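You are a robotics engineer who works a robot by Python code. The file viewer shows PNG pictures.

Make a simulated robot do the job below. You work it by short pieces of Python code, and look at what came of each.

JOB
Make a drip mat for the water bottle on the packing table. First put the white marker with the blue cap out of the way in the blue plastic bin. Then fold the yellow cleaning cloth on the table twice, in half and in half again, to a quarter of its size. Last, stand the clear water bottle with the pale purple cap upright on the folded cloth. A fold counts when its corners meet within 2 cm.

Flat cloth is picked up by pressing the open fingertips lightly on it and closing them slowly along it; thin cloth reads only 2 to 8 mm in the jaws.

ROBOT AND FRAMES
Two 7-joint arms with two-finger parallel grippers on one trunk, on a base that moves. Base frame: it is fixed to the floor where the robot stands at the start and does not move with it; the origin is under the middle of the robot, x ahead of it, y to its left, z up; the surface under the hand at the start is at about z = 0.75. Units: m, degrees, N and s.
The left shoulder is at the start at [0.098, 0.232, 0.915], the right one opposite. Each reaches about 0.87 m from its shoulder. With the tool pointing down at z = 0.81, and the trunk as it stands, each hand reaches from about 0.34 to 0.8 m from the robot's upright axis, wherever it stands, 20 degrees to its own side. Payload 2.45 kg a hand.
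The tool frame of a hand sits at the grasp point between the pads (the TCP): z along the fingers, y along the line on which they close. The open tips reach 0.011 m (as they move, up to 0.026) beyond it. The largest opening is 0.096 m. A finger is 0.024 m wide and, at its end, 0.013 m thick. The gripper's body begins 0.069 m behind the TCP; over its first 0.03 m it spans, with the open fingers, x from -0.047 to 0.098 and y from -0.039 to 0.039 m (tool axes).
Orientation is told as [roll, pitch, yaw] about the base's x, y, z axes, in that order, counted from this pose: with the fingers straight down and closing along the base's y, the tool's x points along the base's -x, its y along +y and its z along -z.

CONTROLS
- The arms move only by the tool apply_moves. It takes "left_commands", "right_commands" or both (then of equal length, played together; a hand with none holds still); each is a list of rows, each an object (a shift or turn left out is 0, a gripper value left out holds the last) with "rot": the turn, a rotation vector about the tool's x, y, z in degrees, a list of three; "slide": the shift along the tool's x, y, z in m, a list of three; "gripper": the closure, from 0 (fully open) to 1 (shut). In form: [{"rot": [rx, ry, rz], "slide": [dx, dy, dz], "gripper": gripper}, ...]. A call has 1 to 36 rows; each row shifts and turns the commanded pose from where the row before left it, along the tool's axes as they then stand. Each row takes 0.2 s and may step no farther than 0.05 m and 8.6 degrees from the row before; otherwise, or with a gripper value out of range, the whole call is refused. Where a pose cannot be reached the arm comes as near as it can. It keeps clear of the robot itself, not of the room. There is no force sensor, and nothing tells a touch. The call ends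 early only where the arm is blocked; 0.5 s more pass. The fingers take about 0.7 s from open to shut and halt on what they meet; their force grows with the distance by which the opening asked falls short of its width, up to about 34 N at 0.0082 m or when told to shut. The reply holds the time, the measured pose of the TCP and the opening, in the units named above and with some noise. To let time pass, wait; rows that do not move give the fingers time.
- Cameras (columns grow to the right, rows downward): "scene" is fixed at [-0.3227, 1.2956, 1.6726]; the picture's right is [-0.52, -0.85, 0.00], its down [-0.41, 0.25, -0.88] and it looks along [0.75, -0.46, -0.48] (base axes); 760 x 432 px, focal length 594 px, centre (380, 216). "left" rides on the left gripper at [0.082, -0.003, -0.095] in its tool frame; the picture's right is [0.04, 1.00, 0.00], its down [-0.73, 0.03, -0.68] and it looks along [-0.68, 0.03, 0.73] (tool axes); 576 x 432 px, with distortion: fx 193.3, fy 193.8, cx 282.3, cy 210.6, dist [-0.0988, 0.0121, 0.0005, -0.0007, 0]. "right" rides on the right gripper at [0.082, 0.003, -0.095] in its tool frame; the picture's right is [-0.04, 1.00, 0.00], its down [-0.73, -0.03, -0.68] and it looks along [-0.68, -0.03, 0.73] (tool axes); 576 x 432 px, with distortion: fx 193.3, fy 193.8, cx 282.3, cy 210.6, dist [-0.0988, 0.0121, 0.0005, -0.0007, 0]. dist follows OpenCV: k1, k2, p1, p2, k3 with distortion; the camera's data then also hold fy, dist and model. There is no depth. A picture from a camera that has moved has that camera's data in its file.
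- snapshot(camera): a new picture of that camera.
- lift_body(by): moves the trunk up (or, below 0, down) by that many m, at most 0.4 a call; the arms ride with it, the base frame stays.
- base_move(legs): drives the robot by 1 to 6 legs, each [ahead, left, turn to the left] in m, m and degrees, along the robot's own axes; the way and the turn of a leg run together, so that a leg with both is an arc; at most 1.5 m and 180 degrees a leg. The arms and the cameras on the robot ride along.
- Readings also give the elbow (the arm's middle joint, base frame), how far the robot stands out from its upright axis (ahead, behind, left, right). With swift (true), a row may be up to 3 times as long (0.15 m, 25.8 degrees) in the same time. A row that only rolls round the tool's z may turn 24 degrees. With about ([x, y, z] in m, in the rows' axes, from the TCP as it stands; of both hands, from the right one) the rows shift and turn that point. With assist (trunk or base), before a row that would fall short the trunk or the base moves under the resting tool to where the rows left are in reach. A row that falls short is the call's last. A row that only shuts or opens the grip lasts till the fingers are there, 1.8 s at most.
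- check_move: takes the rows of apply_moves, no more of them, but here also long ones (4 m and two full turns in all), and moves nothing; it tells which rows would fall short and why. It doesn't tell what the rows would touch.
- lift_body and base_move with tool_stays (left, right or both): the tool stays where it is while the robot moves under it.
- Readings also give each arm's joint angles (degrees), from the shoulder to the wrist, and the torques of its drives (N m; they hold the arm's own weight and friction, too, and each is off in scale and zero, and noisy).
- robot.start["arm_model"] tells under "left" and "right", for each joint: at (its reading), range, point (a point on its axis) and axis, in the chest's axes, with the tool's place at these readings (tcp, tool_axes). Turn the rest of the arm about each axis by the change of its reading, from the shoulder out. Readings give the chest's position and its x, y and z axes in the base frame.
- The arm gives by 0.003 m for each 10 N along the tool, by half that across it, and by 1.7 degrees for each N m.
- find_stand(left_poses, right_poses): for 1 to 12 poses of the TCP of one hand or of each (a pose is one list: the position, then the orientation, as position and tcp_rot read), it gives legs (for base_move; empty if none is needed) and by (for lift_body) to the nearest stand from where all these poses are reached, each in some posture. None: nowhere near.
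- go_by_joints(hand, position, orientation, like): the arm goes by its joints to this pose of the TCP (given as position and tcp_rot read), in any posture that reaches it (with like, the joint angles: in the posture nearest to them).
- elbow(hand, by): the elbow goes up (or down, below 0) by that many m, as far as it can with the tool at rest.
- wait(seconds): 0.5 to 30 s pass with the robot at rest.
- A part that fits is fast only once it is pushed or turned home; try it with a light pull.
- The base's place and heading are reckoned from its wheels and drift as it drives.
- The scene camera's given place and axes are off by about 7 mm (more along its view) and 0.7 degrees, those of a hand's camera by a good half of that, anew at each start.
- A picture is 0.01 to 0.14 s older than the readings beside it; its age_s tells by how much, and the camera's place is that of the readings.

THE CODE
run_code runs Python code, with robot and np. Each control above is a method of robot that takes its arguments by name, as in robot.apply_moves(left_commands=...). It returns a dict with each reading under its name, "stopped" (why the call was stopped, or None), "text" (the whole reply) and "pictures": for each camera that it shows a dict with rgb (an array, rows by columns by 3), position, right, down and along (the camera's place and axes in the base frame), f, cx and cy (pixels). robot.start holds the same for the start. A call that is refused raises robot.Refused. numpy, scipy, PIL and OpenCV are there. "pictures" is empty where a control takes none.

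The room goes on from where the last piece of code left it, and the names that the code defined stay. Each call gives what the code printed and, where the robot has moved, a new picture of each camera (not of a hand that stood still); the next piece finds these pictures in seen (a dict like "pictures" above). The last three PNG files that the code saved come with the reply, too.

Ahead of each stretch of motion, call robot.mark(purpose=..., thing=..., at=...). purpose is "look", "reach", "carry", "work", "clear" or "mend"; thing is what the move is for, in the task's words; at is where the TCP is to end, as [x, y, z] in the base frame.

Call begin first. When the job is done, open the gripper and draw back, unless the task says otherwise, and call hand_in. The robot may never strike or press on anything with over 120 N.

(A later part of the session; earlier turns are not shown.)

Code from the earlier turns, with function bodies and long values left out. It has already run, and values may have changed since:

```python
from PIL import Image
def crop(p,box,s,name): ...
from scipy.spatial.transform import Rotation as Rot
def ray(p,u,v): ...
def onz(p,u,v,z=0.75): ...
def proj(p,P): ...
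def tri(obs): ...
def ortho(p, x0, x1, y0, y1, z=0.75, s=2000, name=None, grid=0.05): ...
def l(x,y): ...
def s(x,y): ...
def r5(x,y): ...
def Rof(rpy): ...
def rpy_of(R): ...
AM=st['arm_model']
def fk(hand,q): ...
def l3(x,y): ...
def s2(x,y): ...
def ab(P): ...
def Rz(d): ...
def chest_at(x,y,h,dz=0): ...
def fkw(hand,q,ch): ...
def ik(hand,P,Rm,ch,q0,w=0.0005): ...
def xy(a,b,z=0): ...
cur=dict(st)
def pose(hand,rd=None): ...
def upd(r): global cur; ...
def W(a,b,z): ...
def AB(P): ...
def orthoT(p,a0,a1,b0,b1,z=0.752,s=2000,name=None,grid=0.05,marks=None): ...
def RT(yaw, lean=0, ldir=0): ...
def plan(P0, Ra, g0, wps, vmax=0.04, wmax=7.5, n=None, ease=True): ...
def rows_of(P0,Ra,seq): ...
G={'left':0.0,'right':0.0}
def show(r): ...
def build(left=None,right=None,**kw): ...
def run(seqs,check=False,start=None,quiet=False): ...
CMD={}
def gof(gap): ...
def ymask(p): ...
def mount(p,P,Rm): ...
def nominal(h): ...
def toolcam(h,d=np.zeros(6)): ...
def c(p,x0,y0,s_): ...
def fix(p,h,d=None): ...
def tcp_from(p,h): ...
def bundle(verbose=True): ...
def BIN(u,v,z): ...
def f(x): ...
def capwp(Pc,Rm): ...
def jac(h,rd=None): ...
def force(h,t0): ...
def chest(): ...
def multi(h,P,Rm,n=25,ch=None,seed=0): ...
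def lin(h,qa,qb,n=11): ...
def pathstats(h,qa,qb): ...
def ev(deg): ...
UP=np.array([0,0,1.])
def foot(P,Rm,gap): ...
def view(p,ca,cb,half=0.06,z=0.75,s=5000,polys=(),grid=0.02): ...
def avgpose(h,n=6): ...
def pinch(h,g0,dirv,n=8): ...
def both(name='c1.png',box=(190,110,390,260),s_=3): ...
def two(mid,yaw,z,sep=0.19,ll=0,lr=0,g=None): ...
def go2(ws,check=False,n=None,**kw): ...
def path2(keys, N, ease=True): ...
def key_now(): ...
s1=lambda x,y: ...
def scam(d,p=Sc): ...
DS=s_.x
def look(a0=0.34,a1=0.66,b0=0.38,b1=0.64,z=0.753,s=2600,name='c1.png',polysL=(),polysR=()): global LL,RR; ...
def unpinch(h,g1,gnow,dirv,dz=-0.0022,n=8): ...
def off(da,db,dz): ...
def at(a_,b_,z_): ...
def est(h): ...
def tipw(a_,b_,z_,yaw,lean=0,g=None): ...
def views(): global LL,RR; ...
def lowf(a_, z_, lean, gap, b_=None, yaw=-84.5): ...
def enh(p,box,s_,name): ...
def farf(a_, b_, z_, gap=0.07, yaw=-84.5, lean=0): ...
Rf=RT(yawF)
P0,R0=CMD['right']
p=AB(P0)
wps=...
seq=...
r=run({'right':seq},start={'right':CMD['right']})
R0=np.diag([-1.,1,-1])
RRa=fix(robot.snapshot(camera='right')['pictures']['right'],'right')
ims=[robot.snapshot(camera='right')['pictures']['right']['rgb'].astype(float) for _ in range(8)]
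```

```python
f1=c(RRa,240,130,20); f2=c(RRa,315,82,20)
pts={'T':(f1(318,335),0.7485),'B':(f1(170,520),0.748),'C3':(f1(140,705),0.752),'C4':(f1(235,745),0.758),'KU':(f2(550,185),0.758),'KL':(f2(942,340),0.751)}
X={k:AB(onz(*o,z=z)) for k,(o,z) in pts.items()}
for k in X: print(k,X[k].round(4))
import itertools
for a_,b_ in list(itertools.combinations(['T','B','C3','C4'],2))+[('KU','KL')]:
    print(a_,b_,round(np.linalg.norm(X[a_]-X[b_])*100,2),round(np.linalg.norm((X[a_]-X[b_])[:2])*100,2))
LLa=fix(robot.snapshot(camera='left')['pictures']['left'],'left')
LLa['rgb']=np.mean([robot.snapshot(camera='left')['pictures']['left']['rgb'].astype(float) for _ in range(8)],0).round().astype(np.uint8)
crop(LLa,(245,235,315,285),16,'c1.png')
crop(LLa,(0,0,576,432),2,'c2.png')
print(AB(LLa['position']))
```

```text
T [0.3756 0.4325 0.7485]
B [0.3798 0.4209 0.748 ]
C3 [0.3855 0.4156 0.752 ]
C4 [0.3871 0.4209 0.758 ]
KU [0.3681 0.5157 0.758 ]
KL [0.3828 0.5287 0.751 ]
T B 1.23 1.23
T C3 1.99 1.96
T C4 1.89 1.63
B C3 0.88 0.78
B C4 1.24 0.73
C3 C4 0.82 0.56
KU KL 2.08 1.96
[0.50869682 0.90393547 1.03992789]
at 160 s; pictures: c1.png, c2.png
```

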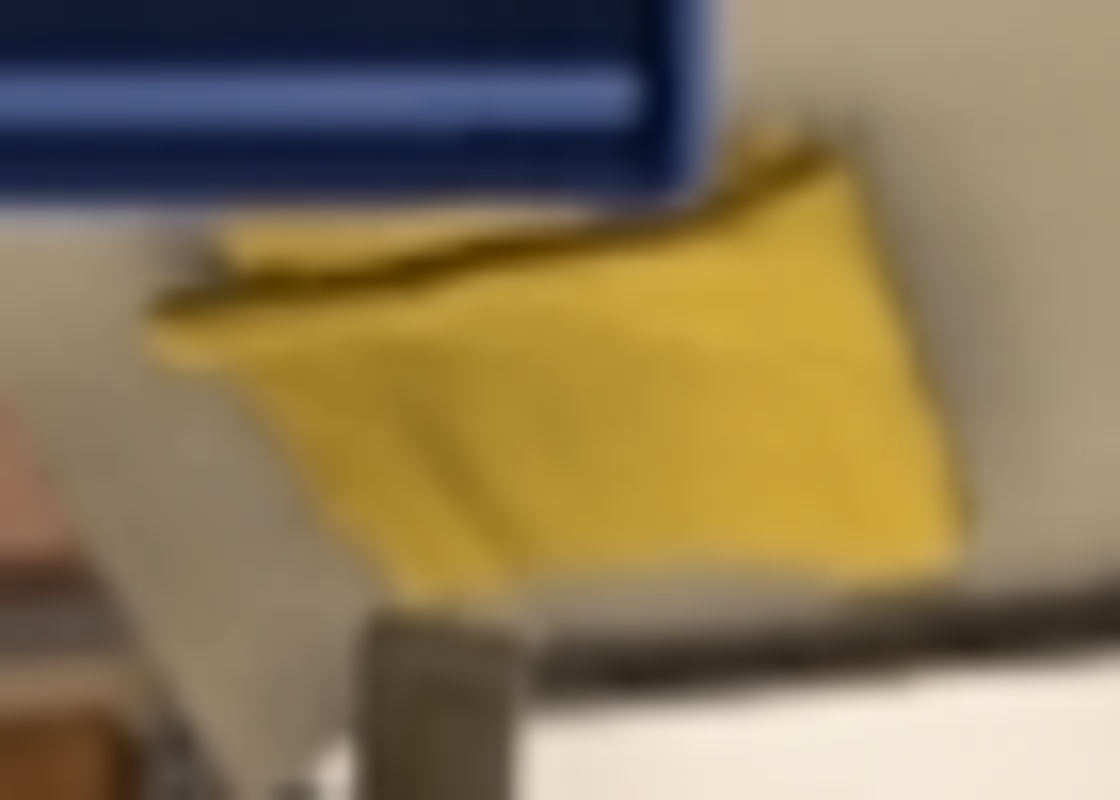

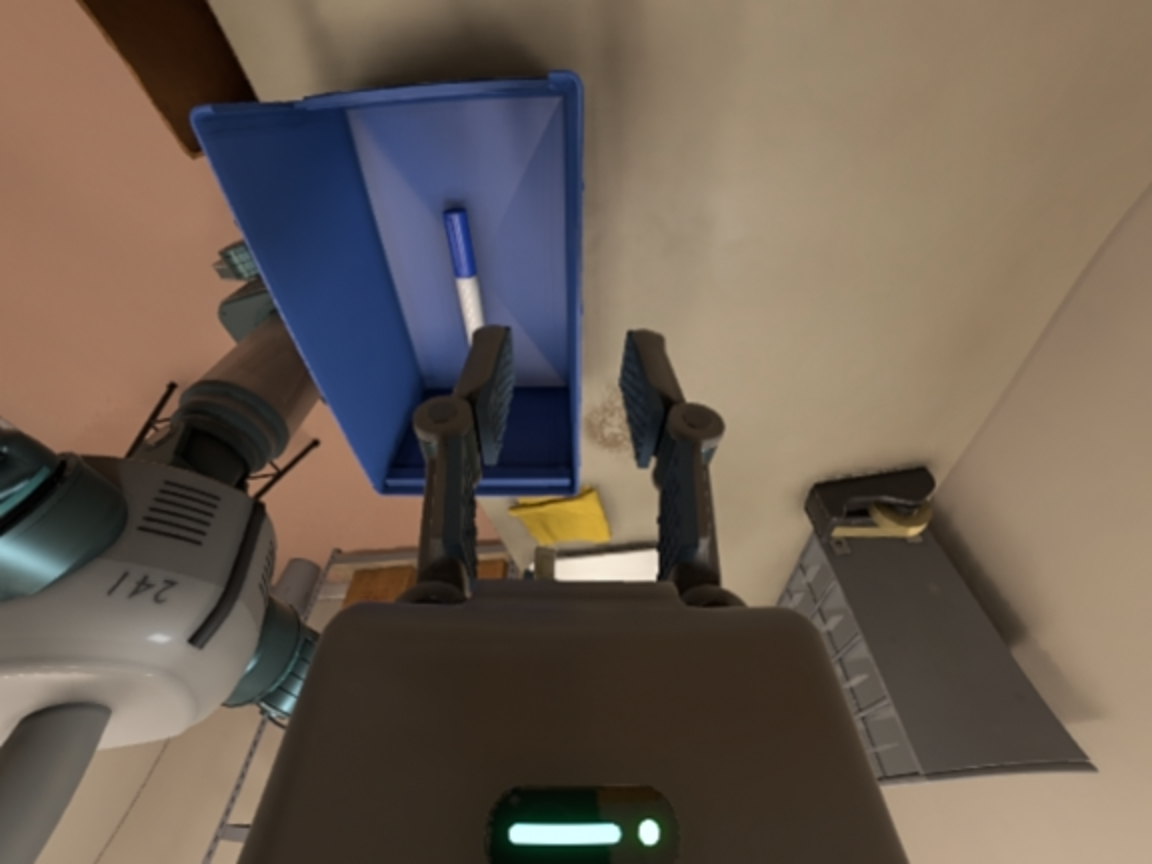

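```python
f=c(LLa,0,0,2)
cs=np.array([AB(onz(*f(*p),z=0.872)) for p in [(583,70),(190,106),(376,493),(580,495)]])
print(cs.round(3), cs.mean(0).round(3))
d=(cs[0]-cs[3])+(cs[1]-cs[2]); print('heading',np.degrees(np.arctan2(d[1],d[0])), np.linalg.norm(d)/2)
w=np.array([AB(onz(*f(*p),z=0.872)) for p in [(574,120),(575,300),(575,450)]]); print(w.round(4))
print(AB(est('left')[0]))
Image.fromarray(robot.start['pictures']['scene']['rgb']).crop((340,200,560,340)).resize((1100,700),Image.BICUBIC).save('c1.png')
Image.fromarray(robot.snapshot(camera='scene')['pictures']['scene']['rgb']).crop((340,200,560,340)).resize((1100,700),Image.BICUBIC).save('c2.png')
```

```text
[[0.516 0.91  0.872]
 [0.373 0.933 0.872]
 [0.333 0.708 0.872]
 [0.479 0.681 0.872]] [0.425 0.808 0.872]
heading 80.48532507042765 0.23042791898943657
[[0.5104 0.8954 0.872 ]
 [0.4994 0.8265 0.872 ]
 [0.4834 0.7277 0.872 ]]
[0.49605519 0.82679433 0.94623444]
at 160 s; pictures: c1.png, c2.png
```

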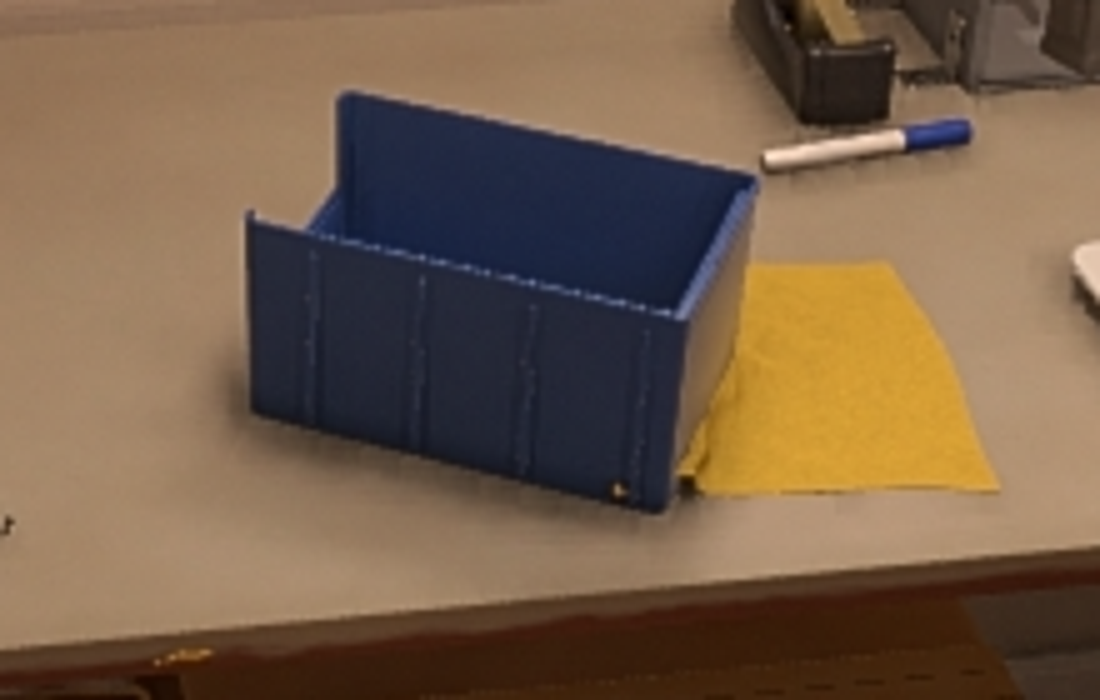

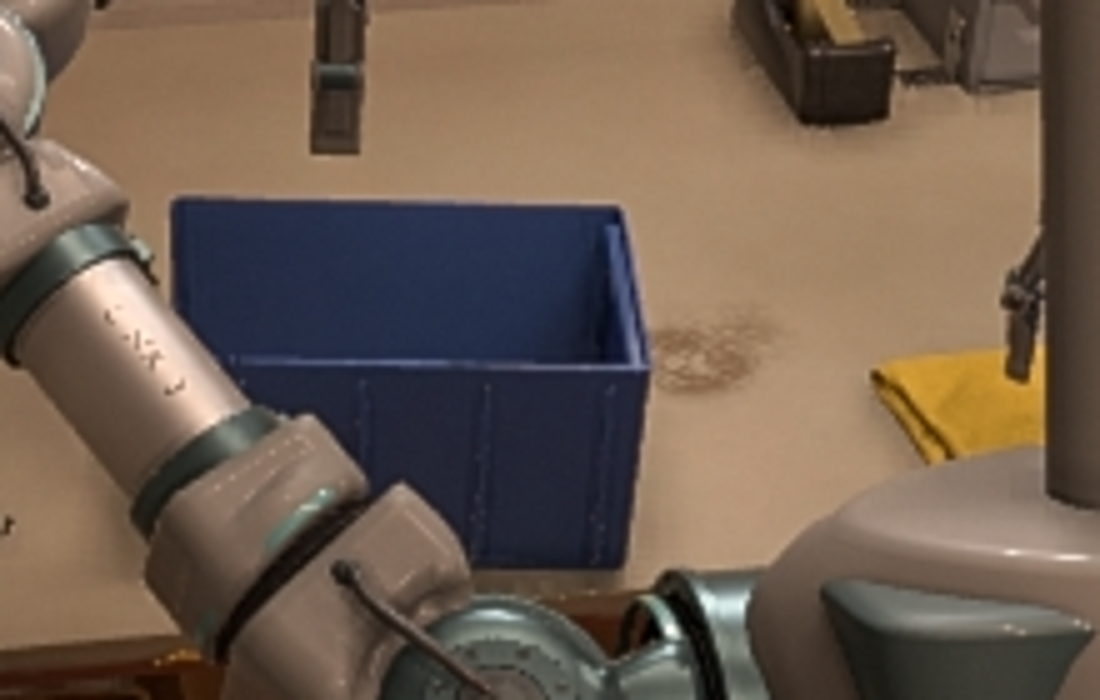

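```python
SC=scam(DS,robot.snapshot(camera='scene')['pictures']['scene'])
f=c(SC,340,200,5)
now=np.array([AB(onz(*f(*p),z=0.872))[:2] for p in [(172,198),(624,207),(648,368)]])
org=np.array([AB(onz(*f(*p),z=0.872))[:2] for p in [(342,92),(760,175),(685,318),(247,213)]])
print(now.round(3),org.round(3),sep='\n')
hd=lambda v:np.degrees(np.arctan2(v[1],v[0]))
print('head now',hd(now[0]-now[1]),hd(now[1]-now[2])+90,'org',hd(org[0]-org[1]),hd(org[3]-org[2]),hd(org[1]-org[2])+90)
off=cs[[0,3,2],:2].mean(0)-now.mean(0); print('offset hand-scene',off)
cen_now=cs.mean(0)[:2]; cen_org=org.mean(0)+off; print(cen_now,cen_org)
gp=np.array([0.4994,0.8265]); 
for dth,ct in ((-19,cen_org+np.array([-0.003,0.008])),):
    R2=Rz(dth)[:2,:2]; g2=ct+R2@(gp-cen_now); print(dth,g2)
    print([(ct+R2@(q[:2]-cen_now)).round(3) for q in cs])
Pg=W(gp[0],gp[1],0.862); Rg=RT(-99.5)
Pb=W(g2[0],g2[1],0.862); Rb_=RT(-99.5+dth)
seq=plan(*pose('left'),G['left'],[(Pg,Rg,gof(0.03)),(Pb,Rb_,1),(Pb+0.07*UP,Rb_,gof(0.03))])
run({'left':seq},check=True)
```

```text
[[0.522 0.913]
 [0.481 0.681]
 [0.338 0.706]]
[[0.62  0.805]
 [0.502 0.602]
 [0.377 0.677]
 [0.502 0.876]]
head now 79.99784357923376 79.92446731188487 org 60.006126554824235 57.78766107191997 58.89845790243096
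offset hand-scene [-0.00424952 -0.0006607 ]
[0.42522706 0.80783558] [0.49607504 0.73945652]
-19 [0.56928347 0.74095573]
[array([0.612, 0.814]), array([0.484, 0.883]), array([0.373, 0.683]), array([0.503, 0.61 ])]
Traceback (most recent call last):
  File "code89", line 17, in <module>
    run({'left':seq},check=True)
    ~~~^^^^^^^^^^^^^^^^^^^^^^^^^
  File "code11", line 48, in run
    args={h+'_commands':rows_of(*(start[h] if start and h in start else pose(h)),s_) for h,s_ in seqs.items()}
                        ~~~~~~~^^^^^^^^^^^^^^^^^^^^^^^^^^^^^^^^^^^^^^^^^^^^^^^^^^^^^
  File "code11", line 30, in rows_of
    rows.append(row(P0,Ra,P1,Rb,None if g is None else min(1,max(0,g)))); P0,Ra=np.array(P1),Rb
                ~~~^^^^^^^^^^^^^^^^^^^^^^^^^^^^^^^^^^^^^^^^^^^^^^^^^^^^
TypeError: 'dict' object is not callable
at 160 s; pictures: none, as the robot has not moved
```

```python
def row(P0,Ra,P1,Rb,g=None):
    d={'slide':[float(x) for x in Ra.T@(np.array(P1)-np.array(P0))],'rot':[float(x) for x in Rot.from_matrix(Ra.T@Rb).as_rotvec(degrees=True)]}
    if g is not None: d['gripper']=float(g)
    return d
print([ (n,type(globals()[n]).__name__) for n in ('c','f','d','w','p','r','W','G','R0','Rz','ray','proj','crop','jac','nominal','gof','foot','view','est','tri','X','AM')])
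run({'left':seq},check=True)
# anchor pose for the right hand: its left finger on the tip of corner T
gapA=0.025; RA=RT(6)
yA=AB(RA[:,1]); xA=AB(RA[:,0]); print(xA,yA)
padpt=np.array([0.3807,0.4345,0])   # far inner corner of the left finger
PA=padpt+0.012*xA-gapA/2*yA; PA[2]=0.7745
print(PA)
polys=foot(W(*PA),RA,gapA)
Image.fromarray(np.hstack([view(RRa,0.39,0.43,half=0.05,z=0.7485,s=7000,polys=polys,grid=0.01),view(RRa,0.39,0.43,half=0.05,z=0.753,s=7000,polys=polys,grid=0.01)])).save('c1.png')
```

```text
[('c', 'function'), ('f', 'function'), ('d', 'ndarray'), ('w', 'ndarray'), ('p', 'ndarray'), ('r', 'dict'), ('W', 'function'), ('G', 'dict'), ('R0', 'ndarray'), ('Rz', 'function'), ('ray', 'function'), ('proj', 'function'), ('crop', 'function'), ('jac', 'function'), ('nominal', 'function'), ('gof', 'function'), ('foot', 'function'), ('view', 'function'), ('est', 'function'), ('tri', 'function'), ('X', 'dict'), ('AM', 'dict')]
10 rows: every row is in reach
[-0.9945219  -0.10452846  0.        ] [-0.10452846  0.9945219   0.        ]
[0.37007234 0.42081413 0.7745    ]
at 160 s; pictures: scene, c1.png
```

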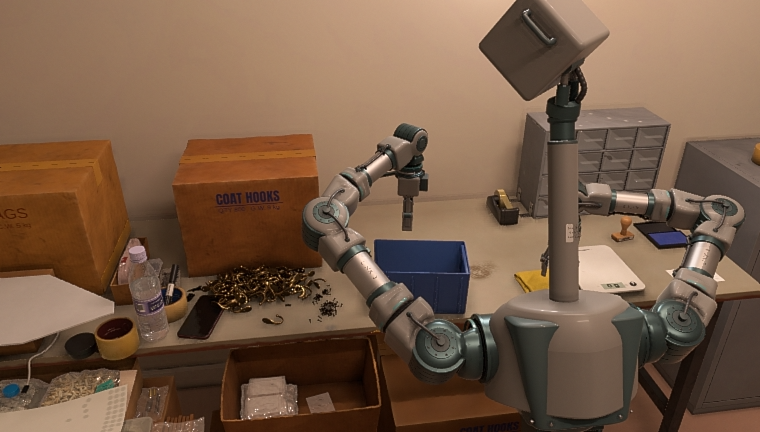

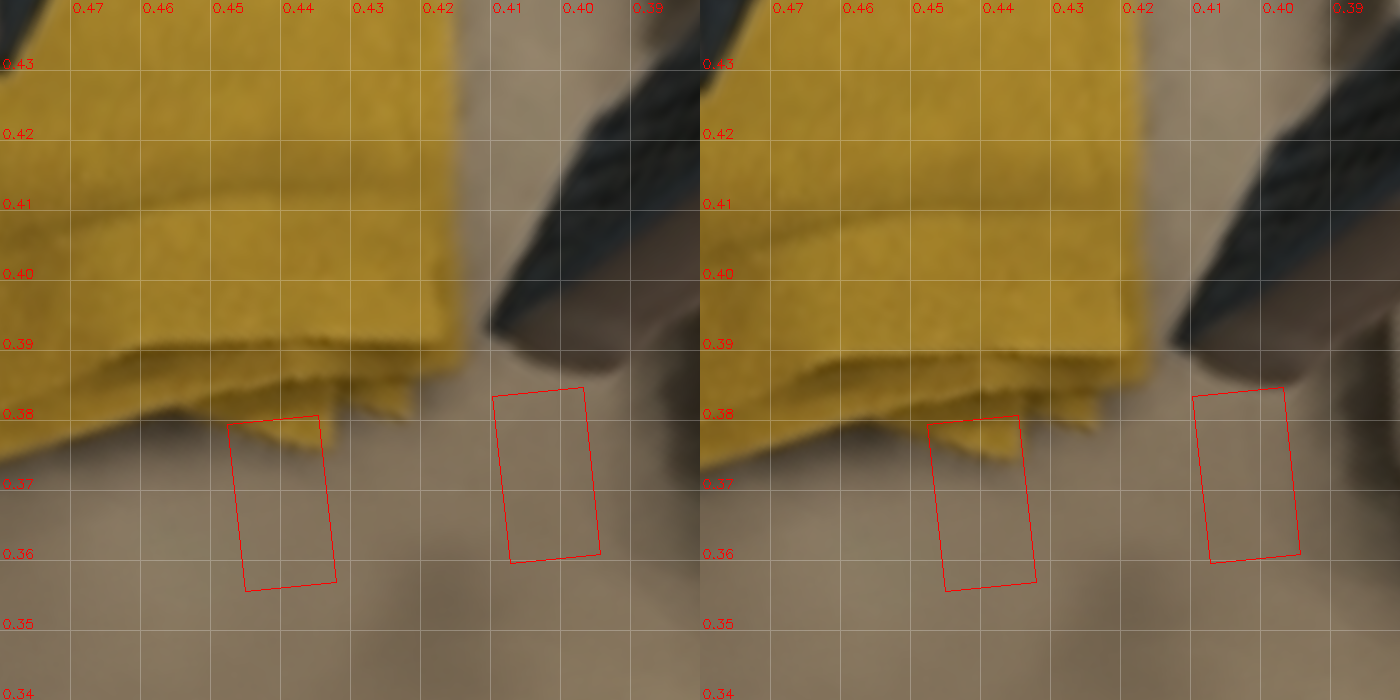

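```python
PA=np.array([0.3712,0.4208,0.7745])
robot.mark(purpose="mend",thing="blue plastic bin",at=[float(x) for x in Pg])
sq=build(left=[(Pg+0.04*UP,Rg,gof(0.035)),(Pg,Rg,gof(0.025))],right=[(W(PA[0],PA[1],0.80),RA,gof(gapA))],vmax=0.02,wmax=6)
for k in range(4):
    sq['left'].append((Pg,Rg,[0.85,0.95,1,1][k])); sq['right'].append(sq['right'][-1])
run(sq,check=True)
r=run(sq)
```

```text
12 rows: every row is in reach
t 163.6 stopped None
left [0.5001 0.8256 0.8623] [-0.1, 0.4, -122.2] gap 0.0032 q [136.9, 41.5, -98.6, 94.5, 108.7, -96.6, -46.7] elb [0.28 1.06 1.03]
right [0.371  0.4212 0.7992] [0.0, 0.2, -16.8] gap 0.025 q [132.3, 53.8, -95.5, 126.4, -74.1, 91.8, -113.8] elb [0.24 0.13 0.99]
chest [0.2542, 0.566, 0.9216]
at 164 s; pictures: scene, right, left
```

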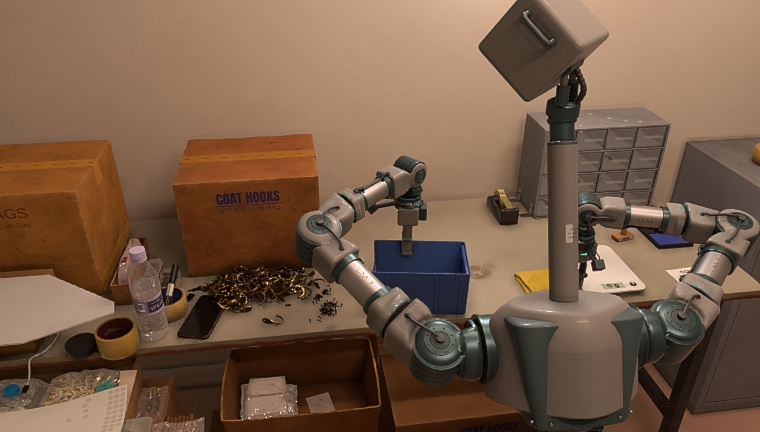

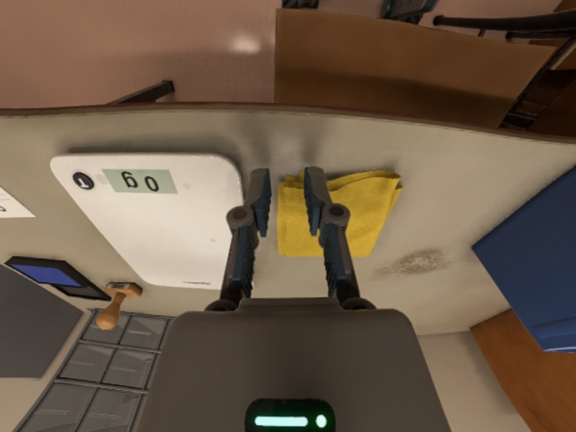

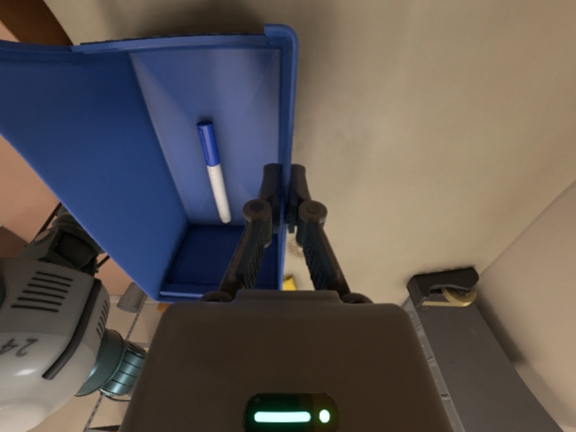

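```python
robot.mark(purpose="mend",thing="blue plastic bin",at=[float(x) for x in Pb])
mid=lambda s:Pg+(Pb-Pg)*s
wps=[(mid(0.08)+0.006*UP,RT(-99.5+dth*0.08),1),(mid(0.5)+0.008*UP,RT(-99.5+dth*0.5),1),(mid(0.96)+0.005*UP,RT(-99.5+dth*0.96),1),(Pb,Rb_,1)]
seq=plan(*CMD['left'],1,wps,vmax=0.016,wmax=4)
run({'left':seq},check=True,start={'left':CMD['left']})
r=run({'left':seq},start={'left':CMD['left']})
a_=Image.fromarray(robot.start['pictures']['scene']['rgb']).crop((340,200,560,340)).resize((880,560),Image.BICUBIC)
b_=Image.fromarray(robot.snapshot(camera='scene')['pictures']['scene']['rgb']).crop((340,200,560,340)).resize((880,560),Image.BICUBIC)
Image.fromarray(np.vstack([a_,b_])).save('c1.png')
```

```text
10 rows: every row is in reach
t 166.0 stopped None
left [0.5702 0.7402 0.8623] [-0.2, 0.2, -141.2] gap 0.0032 q [131.6, 22.7, -96.0, 71.9, 106.5, -97.3, -69.3] elb [0.34 0.96 1.03]
right [0.3711 0.4207 0.7994] [0.0, 0.1, -16.8] gap 0.025 q [132.0, 53.9, -95.7, 126.4, -74.4, 91.6, -113.8] elb [0.24 0.13 1.  ]
chest [0.2527, 0.5663, 0.9232]
at 166 s; pictures: scene, left, c1.png
```

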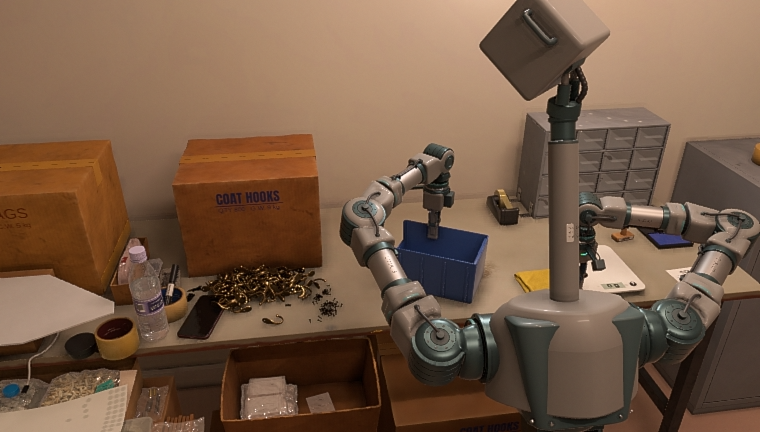

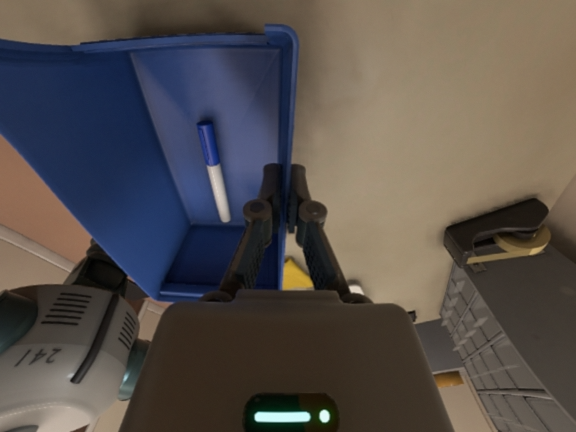

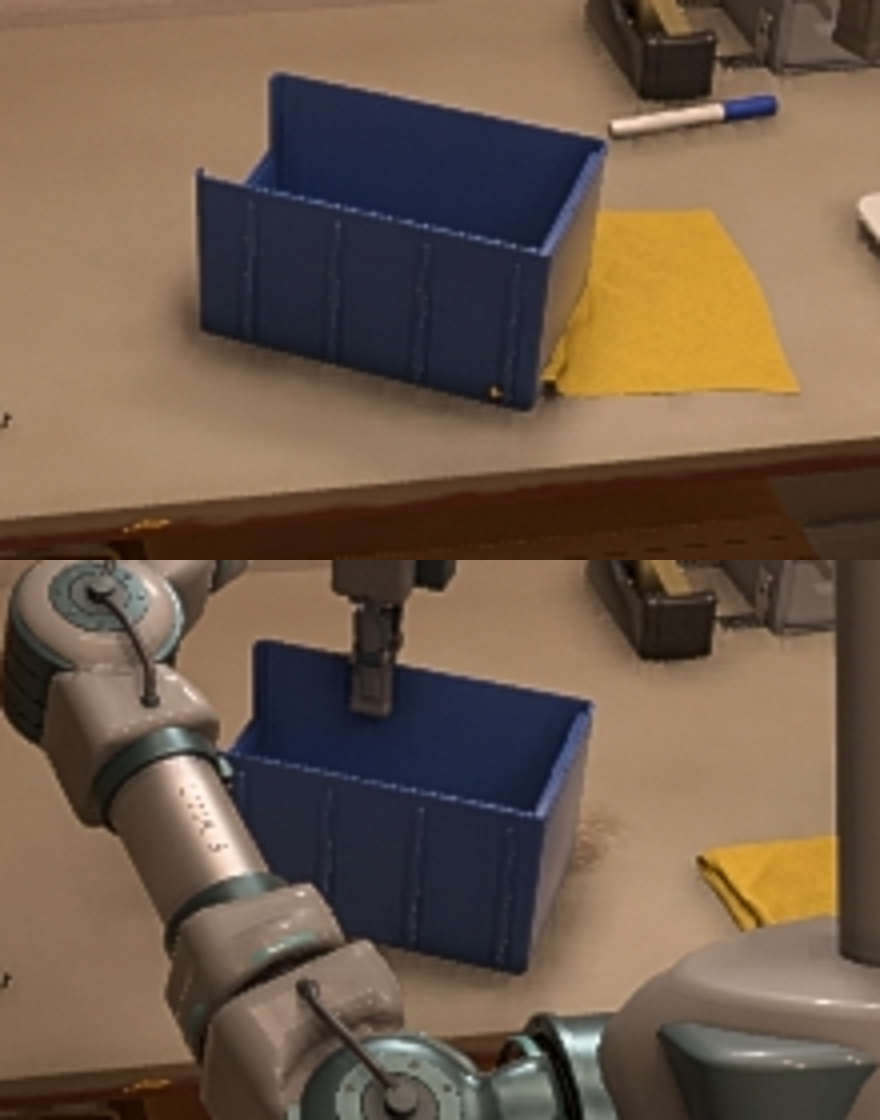

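```python
def avg(h,n=8):
    ps=[robot.snapshot(camera=h)['pictures'][h] for _ in range(n)]
    q=dict(ps[0]); q['rgb']=np.mean([p_['rgb'].astype(float) for p_ in ps],0).round().astype(np.uint8)
    for k in ('position','right','down','along'): q[k]=np.mean([p_[k] for p_ in ps],0)
    return fix(q,h) if h!='scene' else scam(DS,q)
RRb=avg('right')
crop(RRb,(265,155,415,215),9,'c1.png')
gapD=0.045; RD=RT(-180)
PD=np.array([0.366,0.508+gapD/2,0.7765])
polys=foot(W(*PA),RA,gapA)+foot(W(*PD),RD,gapD)
Image.fromarray(view(RRb,0.42,0.48,half=0.09,z=0.752,s=6500,polys=polys,grid=0.01)).save('c2.png')
wps=[(Pb+0.055*UP,RT(-119),gof(0.035)),(W(0.50,0.65,0.935),RT(-140),gof(gapD)),(W(0.40,0.56,0.89),RT(-168),gof(gapD)),(W(PD[0],PD[1],0.825),RT(-180),gof(gapD)),(W(PD[0],PD[1],0.80),RD,gof(gapD))]
seqL=[(Pb,Rb_,gof(0.012)),(Pb,Rb_,gof(0.025))]+plan(Pb,Rb_,gof(0.025),wps,vmax=0.035)
run({'left':seqL},check=True,start={'left':CMD['left']})
q=np.array(cur['left_joint angles'])
for s_ in seqL[::2]+[seqL[-1]]:
    q,e,er=ik('left',s_[0],s_[1],chest(),q); o=fkw('left',q,chest())[2]
    print(AB(s_[0]).round(3),q.round(0),'elb',AB(o[3]).round(2))
print(AM['left']['range'])
```

```text
16 rows: every row is in reach
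[0.569 0.741 0.862] [131.  23. -96.  71. 106. -97. -70.] elb [0.34 0.96 1.02]
[0.569 0.741 0.882] [132.  22. -96.  69. 107. -99. -71.] elb [0.34 0.95 1.03]
[0.565 0.734 0.923] [ 135.   20.  -94.   65.  109. -103.  -76.] elb [0.33 0.94 1.05]
[0.518 0.672 0.934] [ 137.   17.  -91.   73.  111. -103.  -77.] elb [0.33 0.92 1.06]
[0.47 0.62 0.93] [ 137.   13.  -88.   80.  113. -101.  -79.] elb [0.34 0.9  1.06]
[0.419 0.576 0.905] [135.  10. -86.  89. 113. -98. -81.] elb [0.34 0.88 1.06]
[0.38  0.542 0.865] [132.   6. -86.  95. 111. -94. -84.] elb [0.35 0.86 1.04]
[0.366 0.53  0.811] [128.   5. -89.  99. 106. -89. -86.] elb [0.36 0.85 1.01]
[0.366 0.53  0.8  ] [127.   5. -90.  99. 105. -88. -86.] elb [0.36 0.85 1.01]
[[-66.0, 170.0], [-23.0, 147.0], [-147.0, 147.0], [2.0, 144.0], [-164.0, 164.0], [-115.0, 115.0], [-172.0, 172.0]]
at 166 s; pictures: scene, c1.png, c2.png
```

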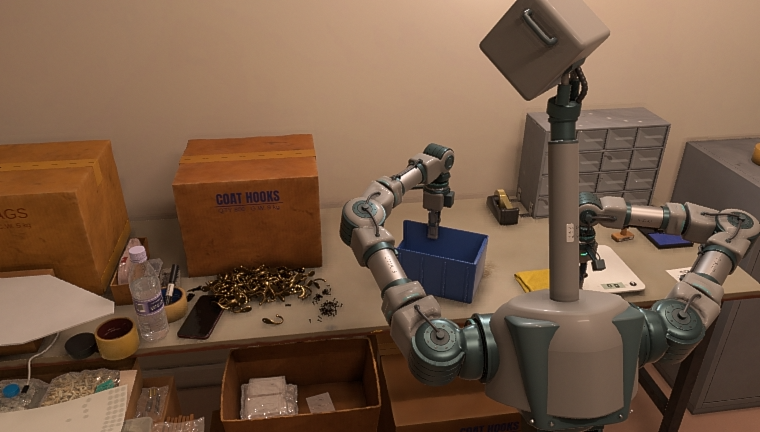

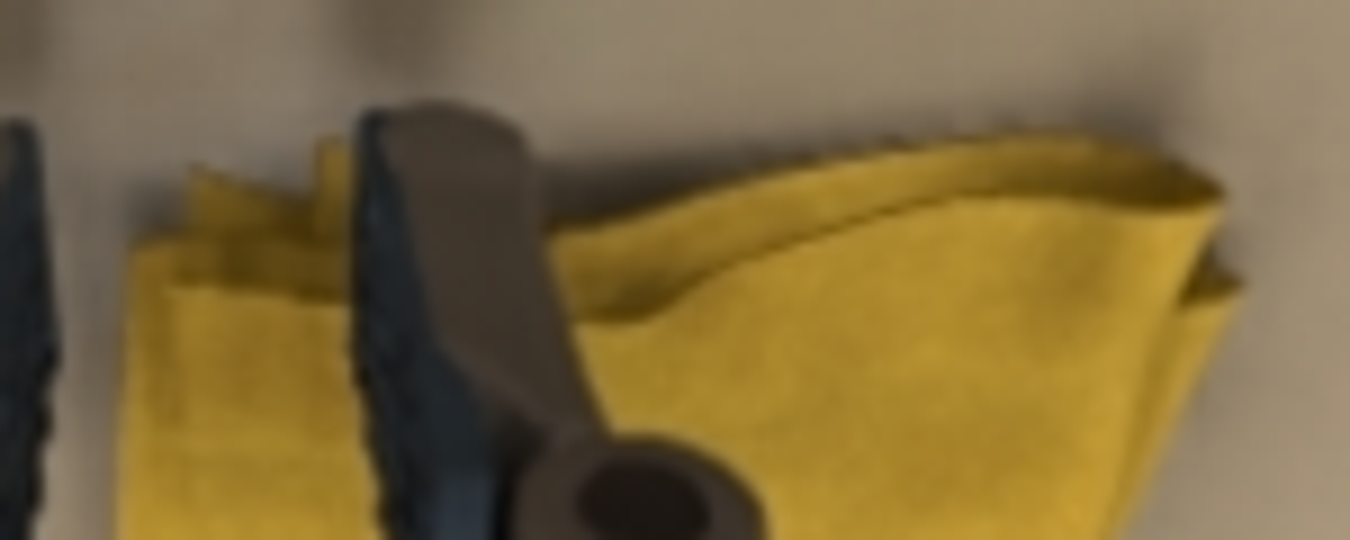

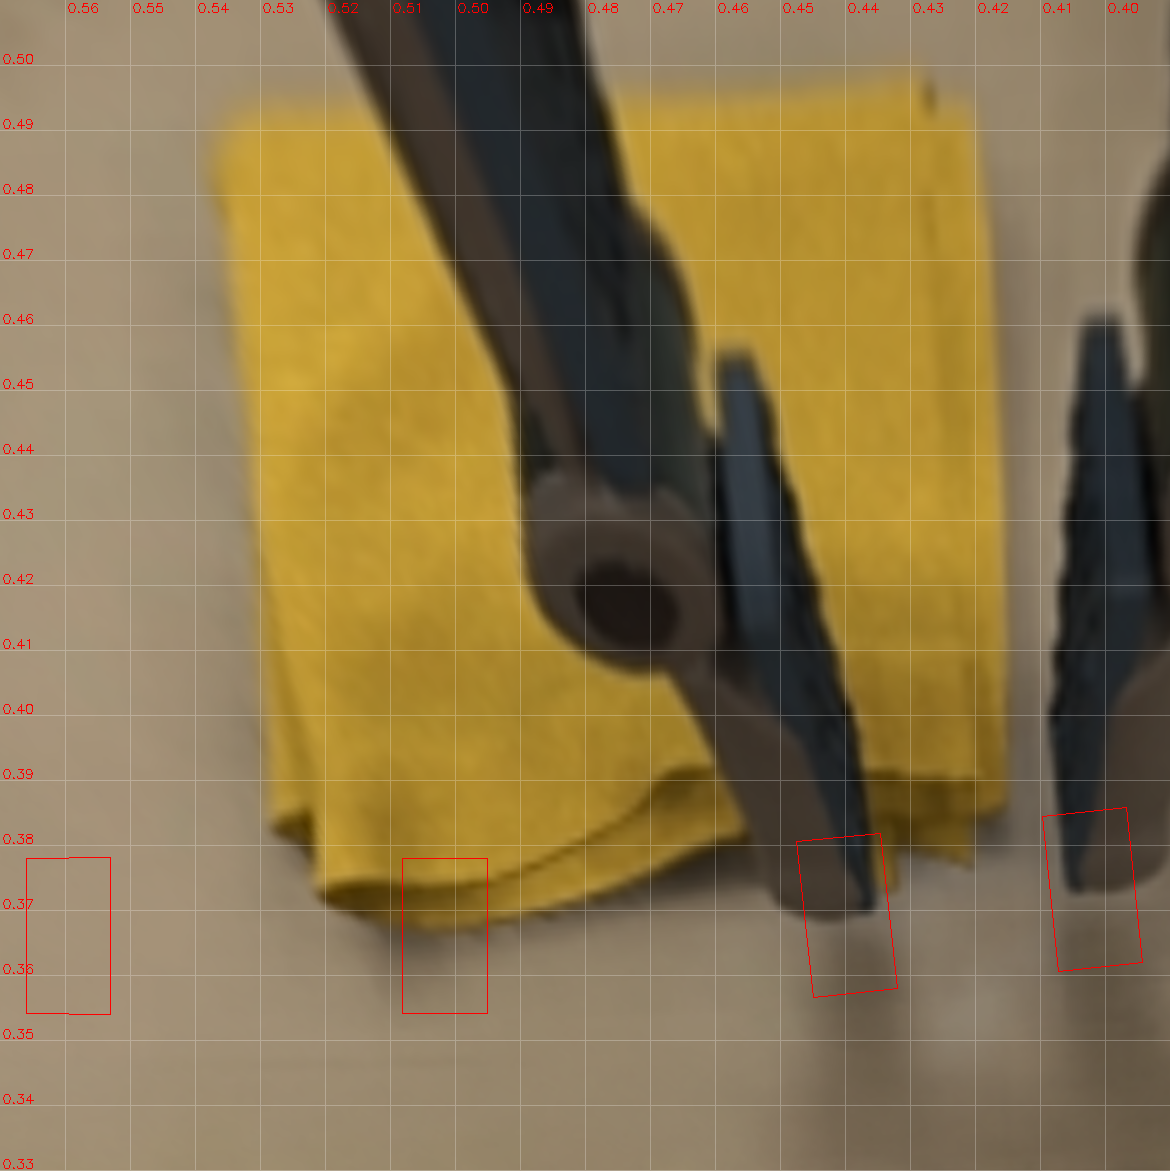

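```python
fb=c(RRb,265,155,9)
pb={'T':fb(318,138),'B':fb(190,163),'C3':fb(130,243),'C4':fb(170,288),'KU':fb(1227,195),'KL':fb(1248,285)}
X={}
for k in pb:
    P_,res=tri([pts[k][0],pb[k]]); X[k]=AB(P_); print(k,X[k].round(4),res)
for a_,b_ in list(itertools.combinations(['T','B','C3','C4'],2))+[('KU','KL')]:
    print(a_,b_,round(np.linalg.norm(X[a_]-X[b_])*100,2),round(np.linalg.norm((X[a_]-X[b_])[:2])*100,2))
print(AB(RRb['position']))
for z in (0.748,0.752,0.756): print(z,[AB(onz(*fb(*p_),z=z))[:2].round(4) for p_ in [(200,240),(340,240),(560,232),(1040,132)]])
```

```text
T [0.3757 0.4323 0.7477] [0.0003, 0.0003]
B [0.3801 0.4204 0.7464] [0.0003, 0.0003]
C3 [0.3858 0.4152 0.7514] [0.0001, 0.0001]
C4 [0.3886 0.4193 0.7545] [0.0001, 0.0001]
KU [0.3676 0.5155 0.7595] [0.0, 0.0]
KL [0.3822 0.5285 0.7522] [0.0001, 0.0001]
T B 1.28 1.27
T C3 2.03 1.99
T C4 1.97 1.84
B C3 0.93 0.78
B C4 1.19 0.87
C3 C4 0.59 0.49
KU KL 2.08 1.95
[0.29003565 0.41287833 0.89155854]
0.748 [array([0.3875, 0.4221]), array([0.3866, 0.436 ]), array([0.3841, 0.4576]), array([0.3691, 0.502 ])]
0.752 [array([0.3848, 0.4219]), array([0.3839, 0.4353]), array([0.3815, 0.4564]), array([0.3669, 0.4995])]
0.756 [array([0.382 , 0.4216]), array([0.3812, 0.4347]), array([0.3789, 0.4551]), array([0.3647, 0.497 ])]
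at 166 s; pictures: none, as the robot has not moved
```

```python
tqR=np.array(cur['right_joint torques'])
n=len(seqL)
Pr0,Rr0=CMD['right']
down=plan(Pr0,RA,gof(gapA),[(W(*PA),RA,gof(gapA))],vmax=0.006)
seqR=[(Pr0,RA,gof(gapA))]*(n-len(down))+down
robot.mark(purpose="reach",thing="yellow cleaning cloth",at=[float(x) for x in seqL[-1][0]])
sq={'left':seqL,'right':seqR}
run(sq,check=True,start=dict(CMD))
r=run(sq,start=dict(CMD))
print(force('right',tqR),AB(est('right')[0]),AB(est('left')[0]))
RRc=avg('right'); LLc=avg('left')
polys=foot(W(*PA),RA,gapA)+foot(W(*PD),RD,gapD)
Image.fromarray(np.hstack([view(RRc,0.42,0.48,half=0.09,z=0.752,s=4500,polys=polys,grid=0.01),view(LLc,0.42,0.48,half=0.09,z=0.752,s=4500,polys=polys,grid=0.01)])).save('c2.png')
```

```text
16 rows: every row is in reach
t 170.6 stopped None
left [0.3672 0.5299 0.8004] [-0.1, -0.3, 157.3] gap 0.0451 q [128.8, 4.5, -90.7, 99.6, 106.4, -87.9, -85.3] elb [0.36 0.85 1.02]
right [0.3718 0.4198 0.7781] [0.1, -0.1, -16.8] gap 0.025 q [130.9, 54.1, -97.5, 127.4, -77.0, 89.3, -113.5] elb [0.24 0.13 0.98]
chest [0.2528, 0.5642, 0.9212]
(array([-0.3, -0.4, -6.5]), array([-2.2, -0. , -2.1,  0.5,  0.1,  0.1,  0. ])) [0.37148906 0.42042328 0.77760956] [0.36667287 0.52987875 0.80002415]
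at 171 s; pictures: scene, right, left, c2.png
```

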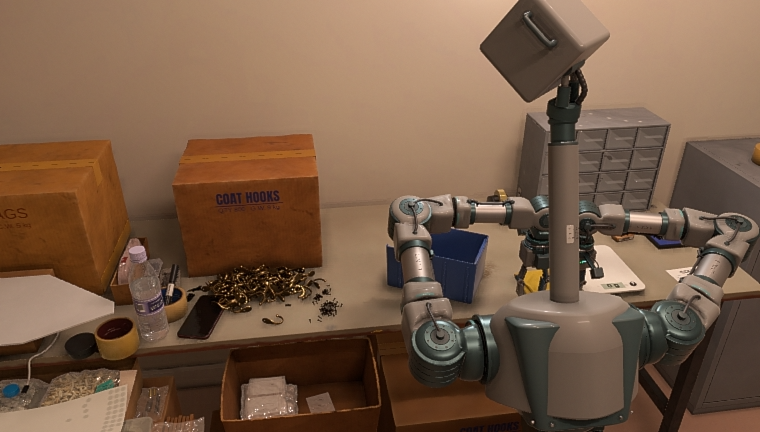

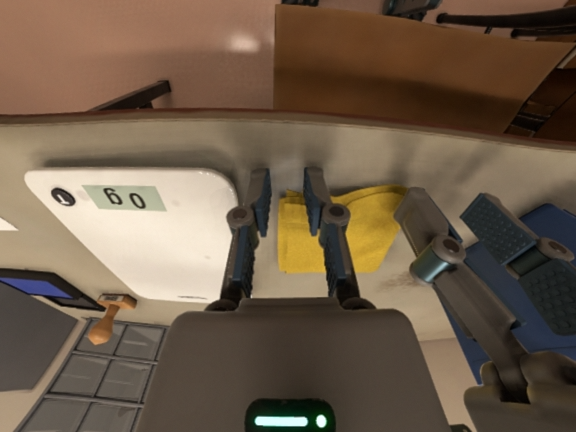

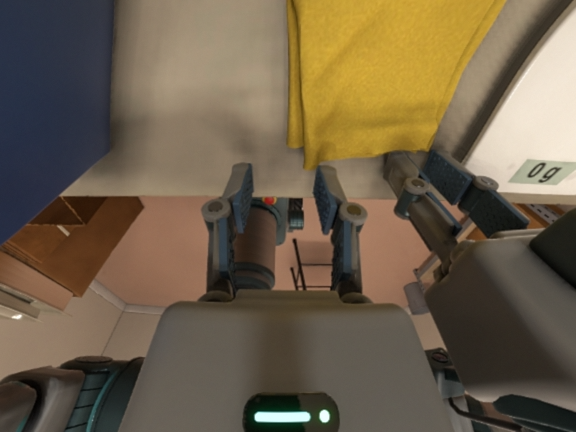

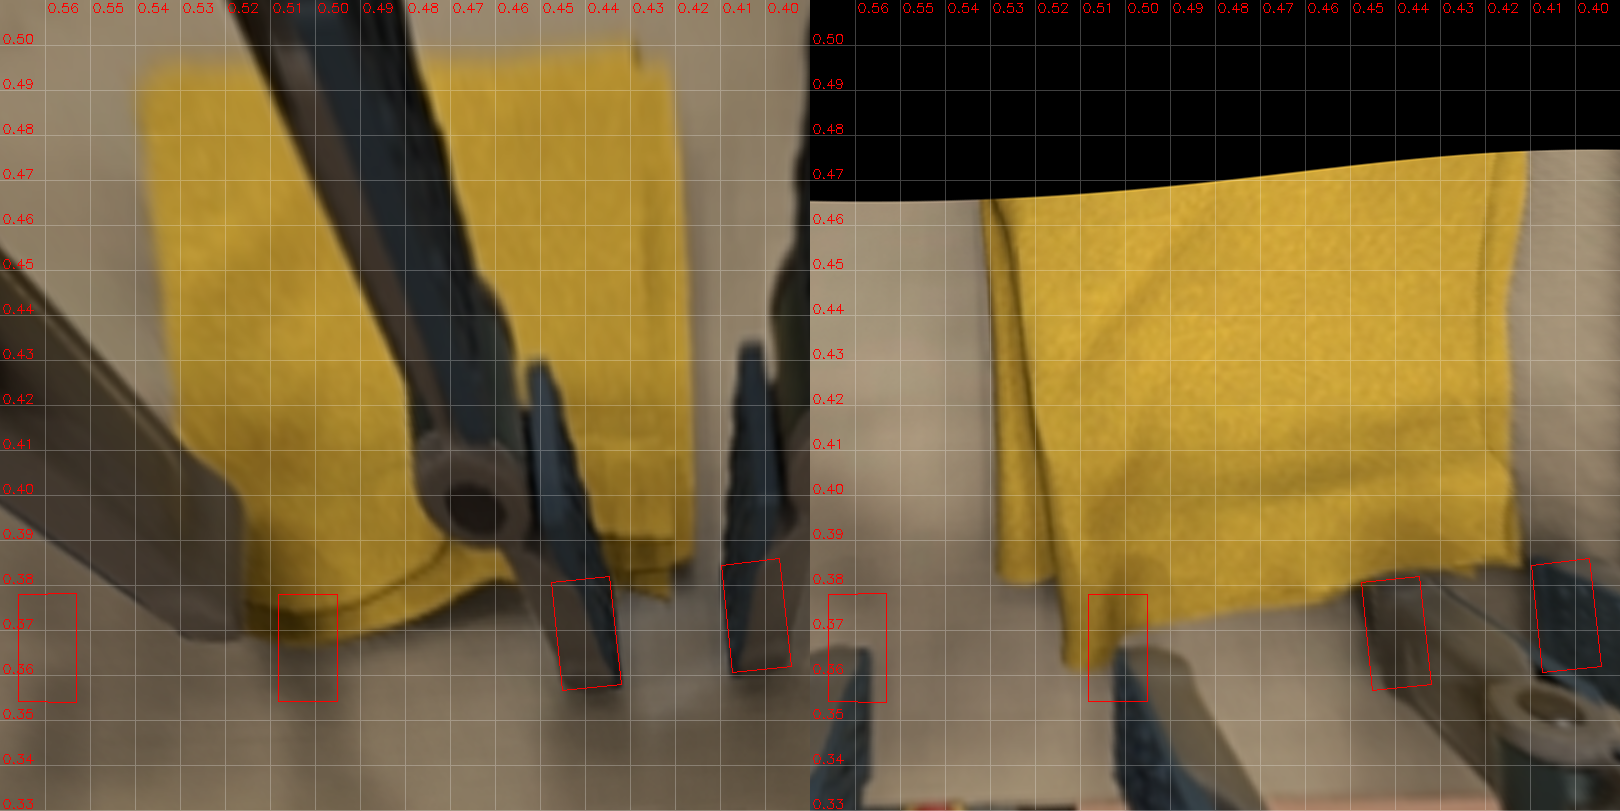

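```python
crop(LLc,(360,120,470,200),11,'c1.png')
crop(RRc,(265,160,415,225),9,'c2.png')
```

```text
at 171 s; pictures: c1.png, c2.png
```

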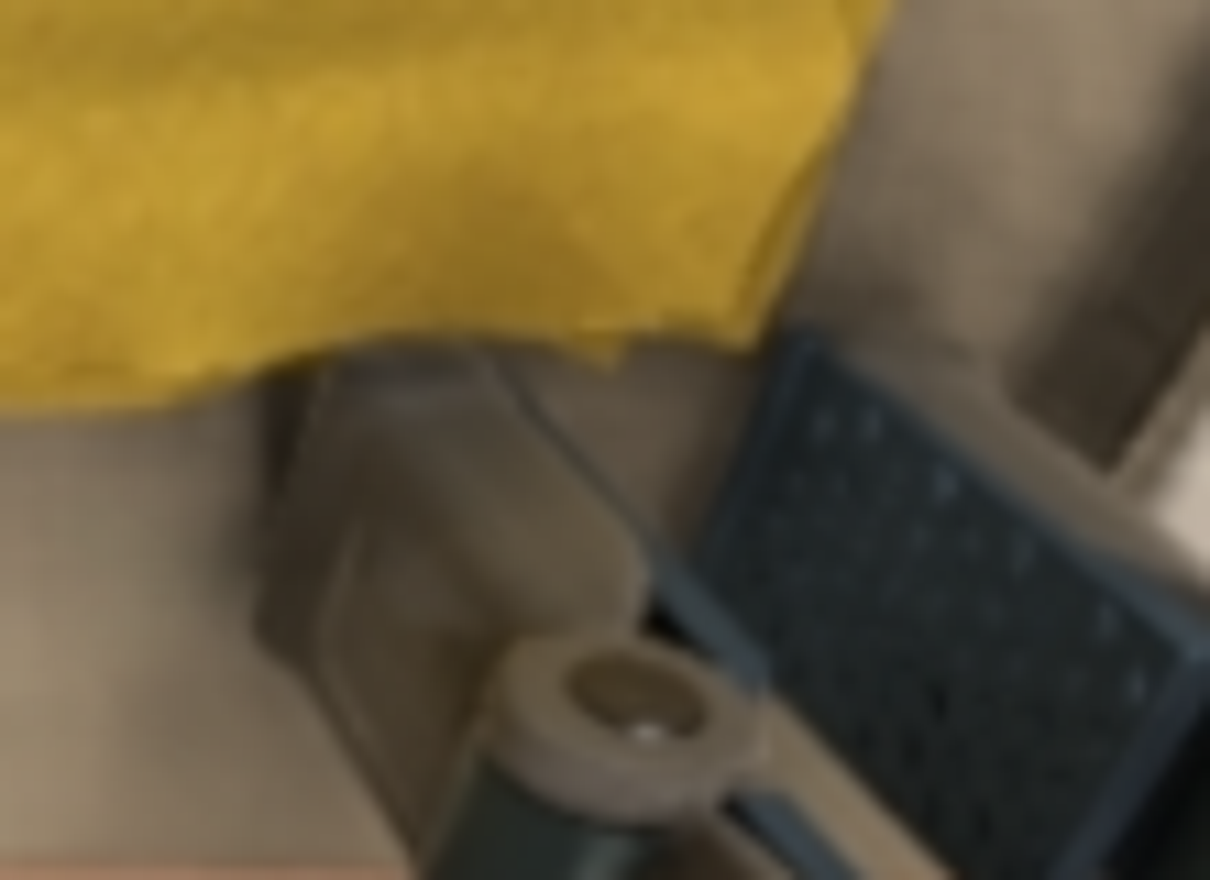

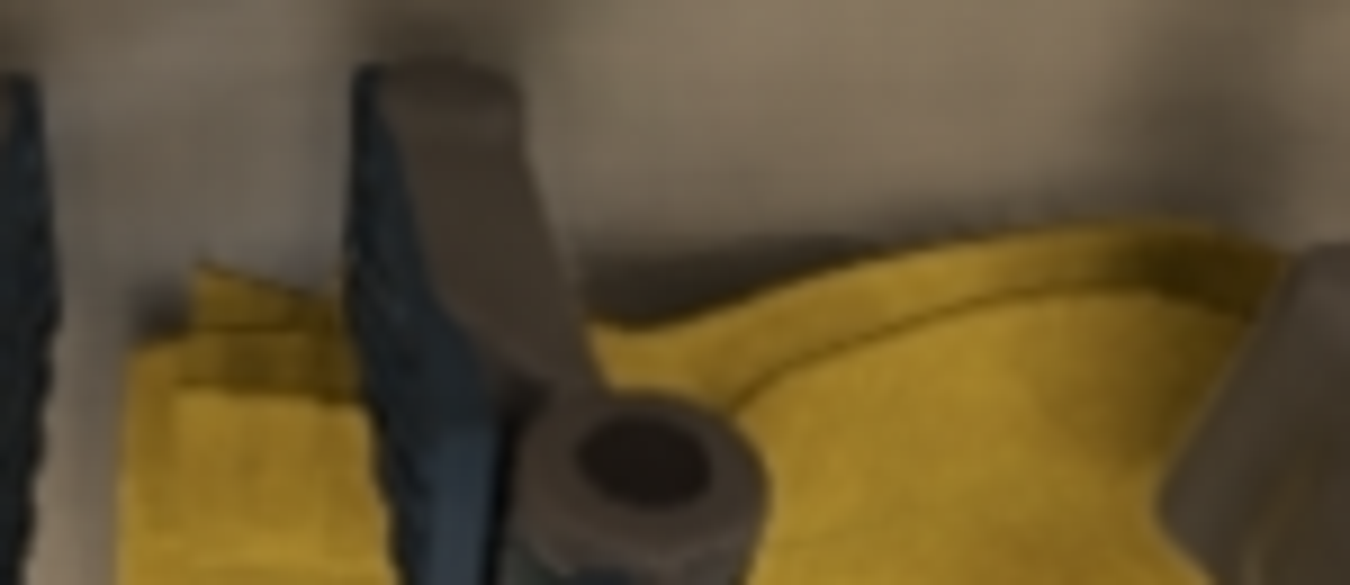

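```python
RA2=RT(18); gapA2=0.028
yA=AB(RA2[:,1]); xA=AB(RA2[:,0])
PA2=np.array([0.3808,0.4338,0])+0.012*xA-gapA2/2*yA; PA2[2]=0.775
print(PA2)
up=np.array([0,0,1.])
seqR=[(W(*(PA+0.007*up)),RA,gof(gapA)),(W(*(PA+0.0095*up)),RT(8),gof(gapA)),(W(*((PA+PA2)/2+0.0095*up)),RT(14),gof(gapA2)),(W(*(PA2+0.008*up)),RA2,gof(gapA2)),(W(*(PA2+0.005*up)),RA2,gof(gapA2)),(W(*(PA2+0.002*up)),RA2,gof(gapA2))]+[(W(*PA2),RA2,gof(gapA2))]*7
PD=np.array([0.3638,0.5305,0.7765])
zs=[0.799,0.797,0.795,0.793,0.791,0.789,0.788,0.786,0.783,0.780,0.778,0.7765,0.7765]
seqL=[(W(0.366+(PD[0]-0.366)*min(1,(i+1)/5),PD[1],z),RD,gof(gapD)) for i,z in enumerate(zs)]
tqL=np.array(cur['left_joint torques'])
robot.mark(purpose="work",thing="yellow cleaning cloth",at=[float(x) for x in W(*PD)])
sq={'left':seqL,'right':seqR}
run(sq,check=True,start=dict(CMD))
r=run(sq,start=dict(CMD))
print(force('right',tqR),force('left',tqL),AB(est('right')[0]),AB(est('left')[0]))
def two(name='c2.png'):
    global RRc,LLc
    RRc=avg('right',5); LLc=avg('left',5)
    polys=foot(*est('right'),cur['right_finger_gap'])+foot(*est('left'),cur['left_finger_gap'])
    Image.fromarray(np.hstack([view(RRc,0.42,0.48,half=0.09,z=0.752,s=4500,polys=polys,grid=0.01),view(LLc,0.42,0.48,half=0.09,z=0.752,s=4500,polys=polys,grid=0.01)])).save(name)
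    crop(RRc,(265,150,425,225),8,'c1.png')
two()
```

```text
[0.37371356 0.416777   0.775     ]
13 rows: every row is in reach
t 173.3 stopped None
left [0.3642 0.5318 0.7775] [-0.1, -0.3, 157.3] gap 0.0451 q [126.8, 4.7, -92.2, 101.0, 104.1, -86.4, -84.3] elb [0.36 0.85 1.  ]
right [0.3754 0.416  0.7777] [0.3, -0.1, -5.1] gap 0.0276 q [129.4, 54.8, -96.0, 126.9, -77.4, 90.3, -126.1] elb [0.24 0.12 0.98]
chest [0.2526, 0.5642, 0.9212]
(array([ 0.5,  0.3, -6.3]), array([-2.1, -0.3, -1.8,  0.3, -0.1,  0.1, -0. ])) (array([-0.6, -0.2, -1.8]), array([-0.7, -0.4, -0.5,  0.3,  0. , -0. ,  0. ])) [0.37483   0.4162924 0.777936 ] [0.36446945 0.53203785 0.77827131]
at 173 s; pictures: scene, right, left, c2.png, c1.png
```

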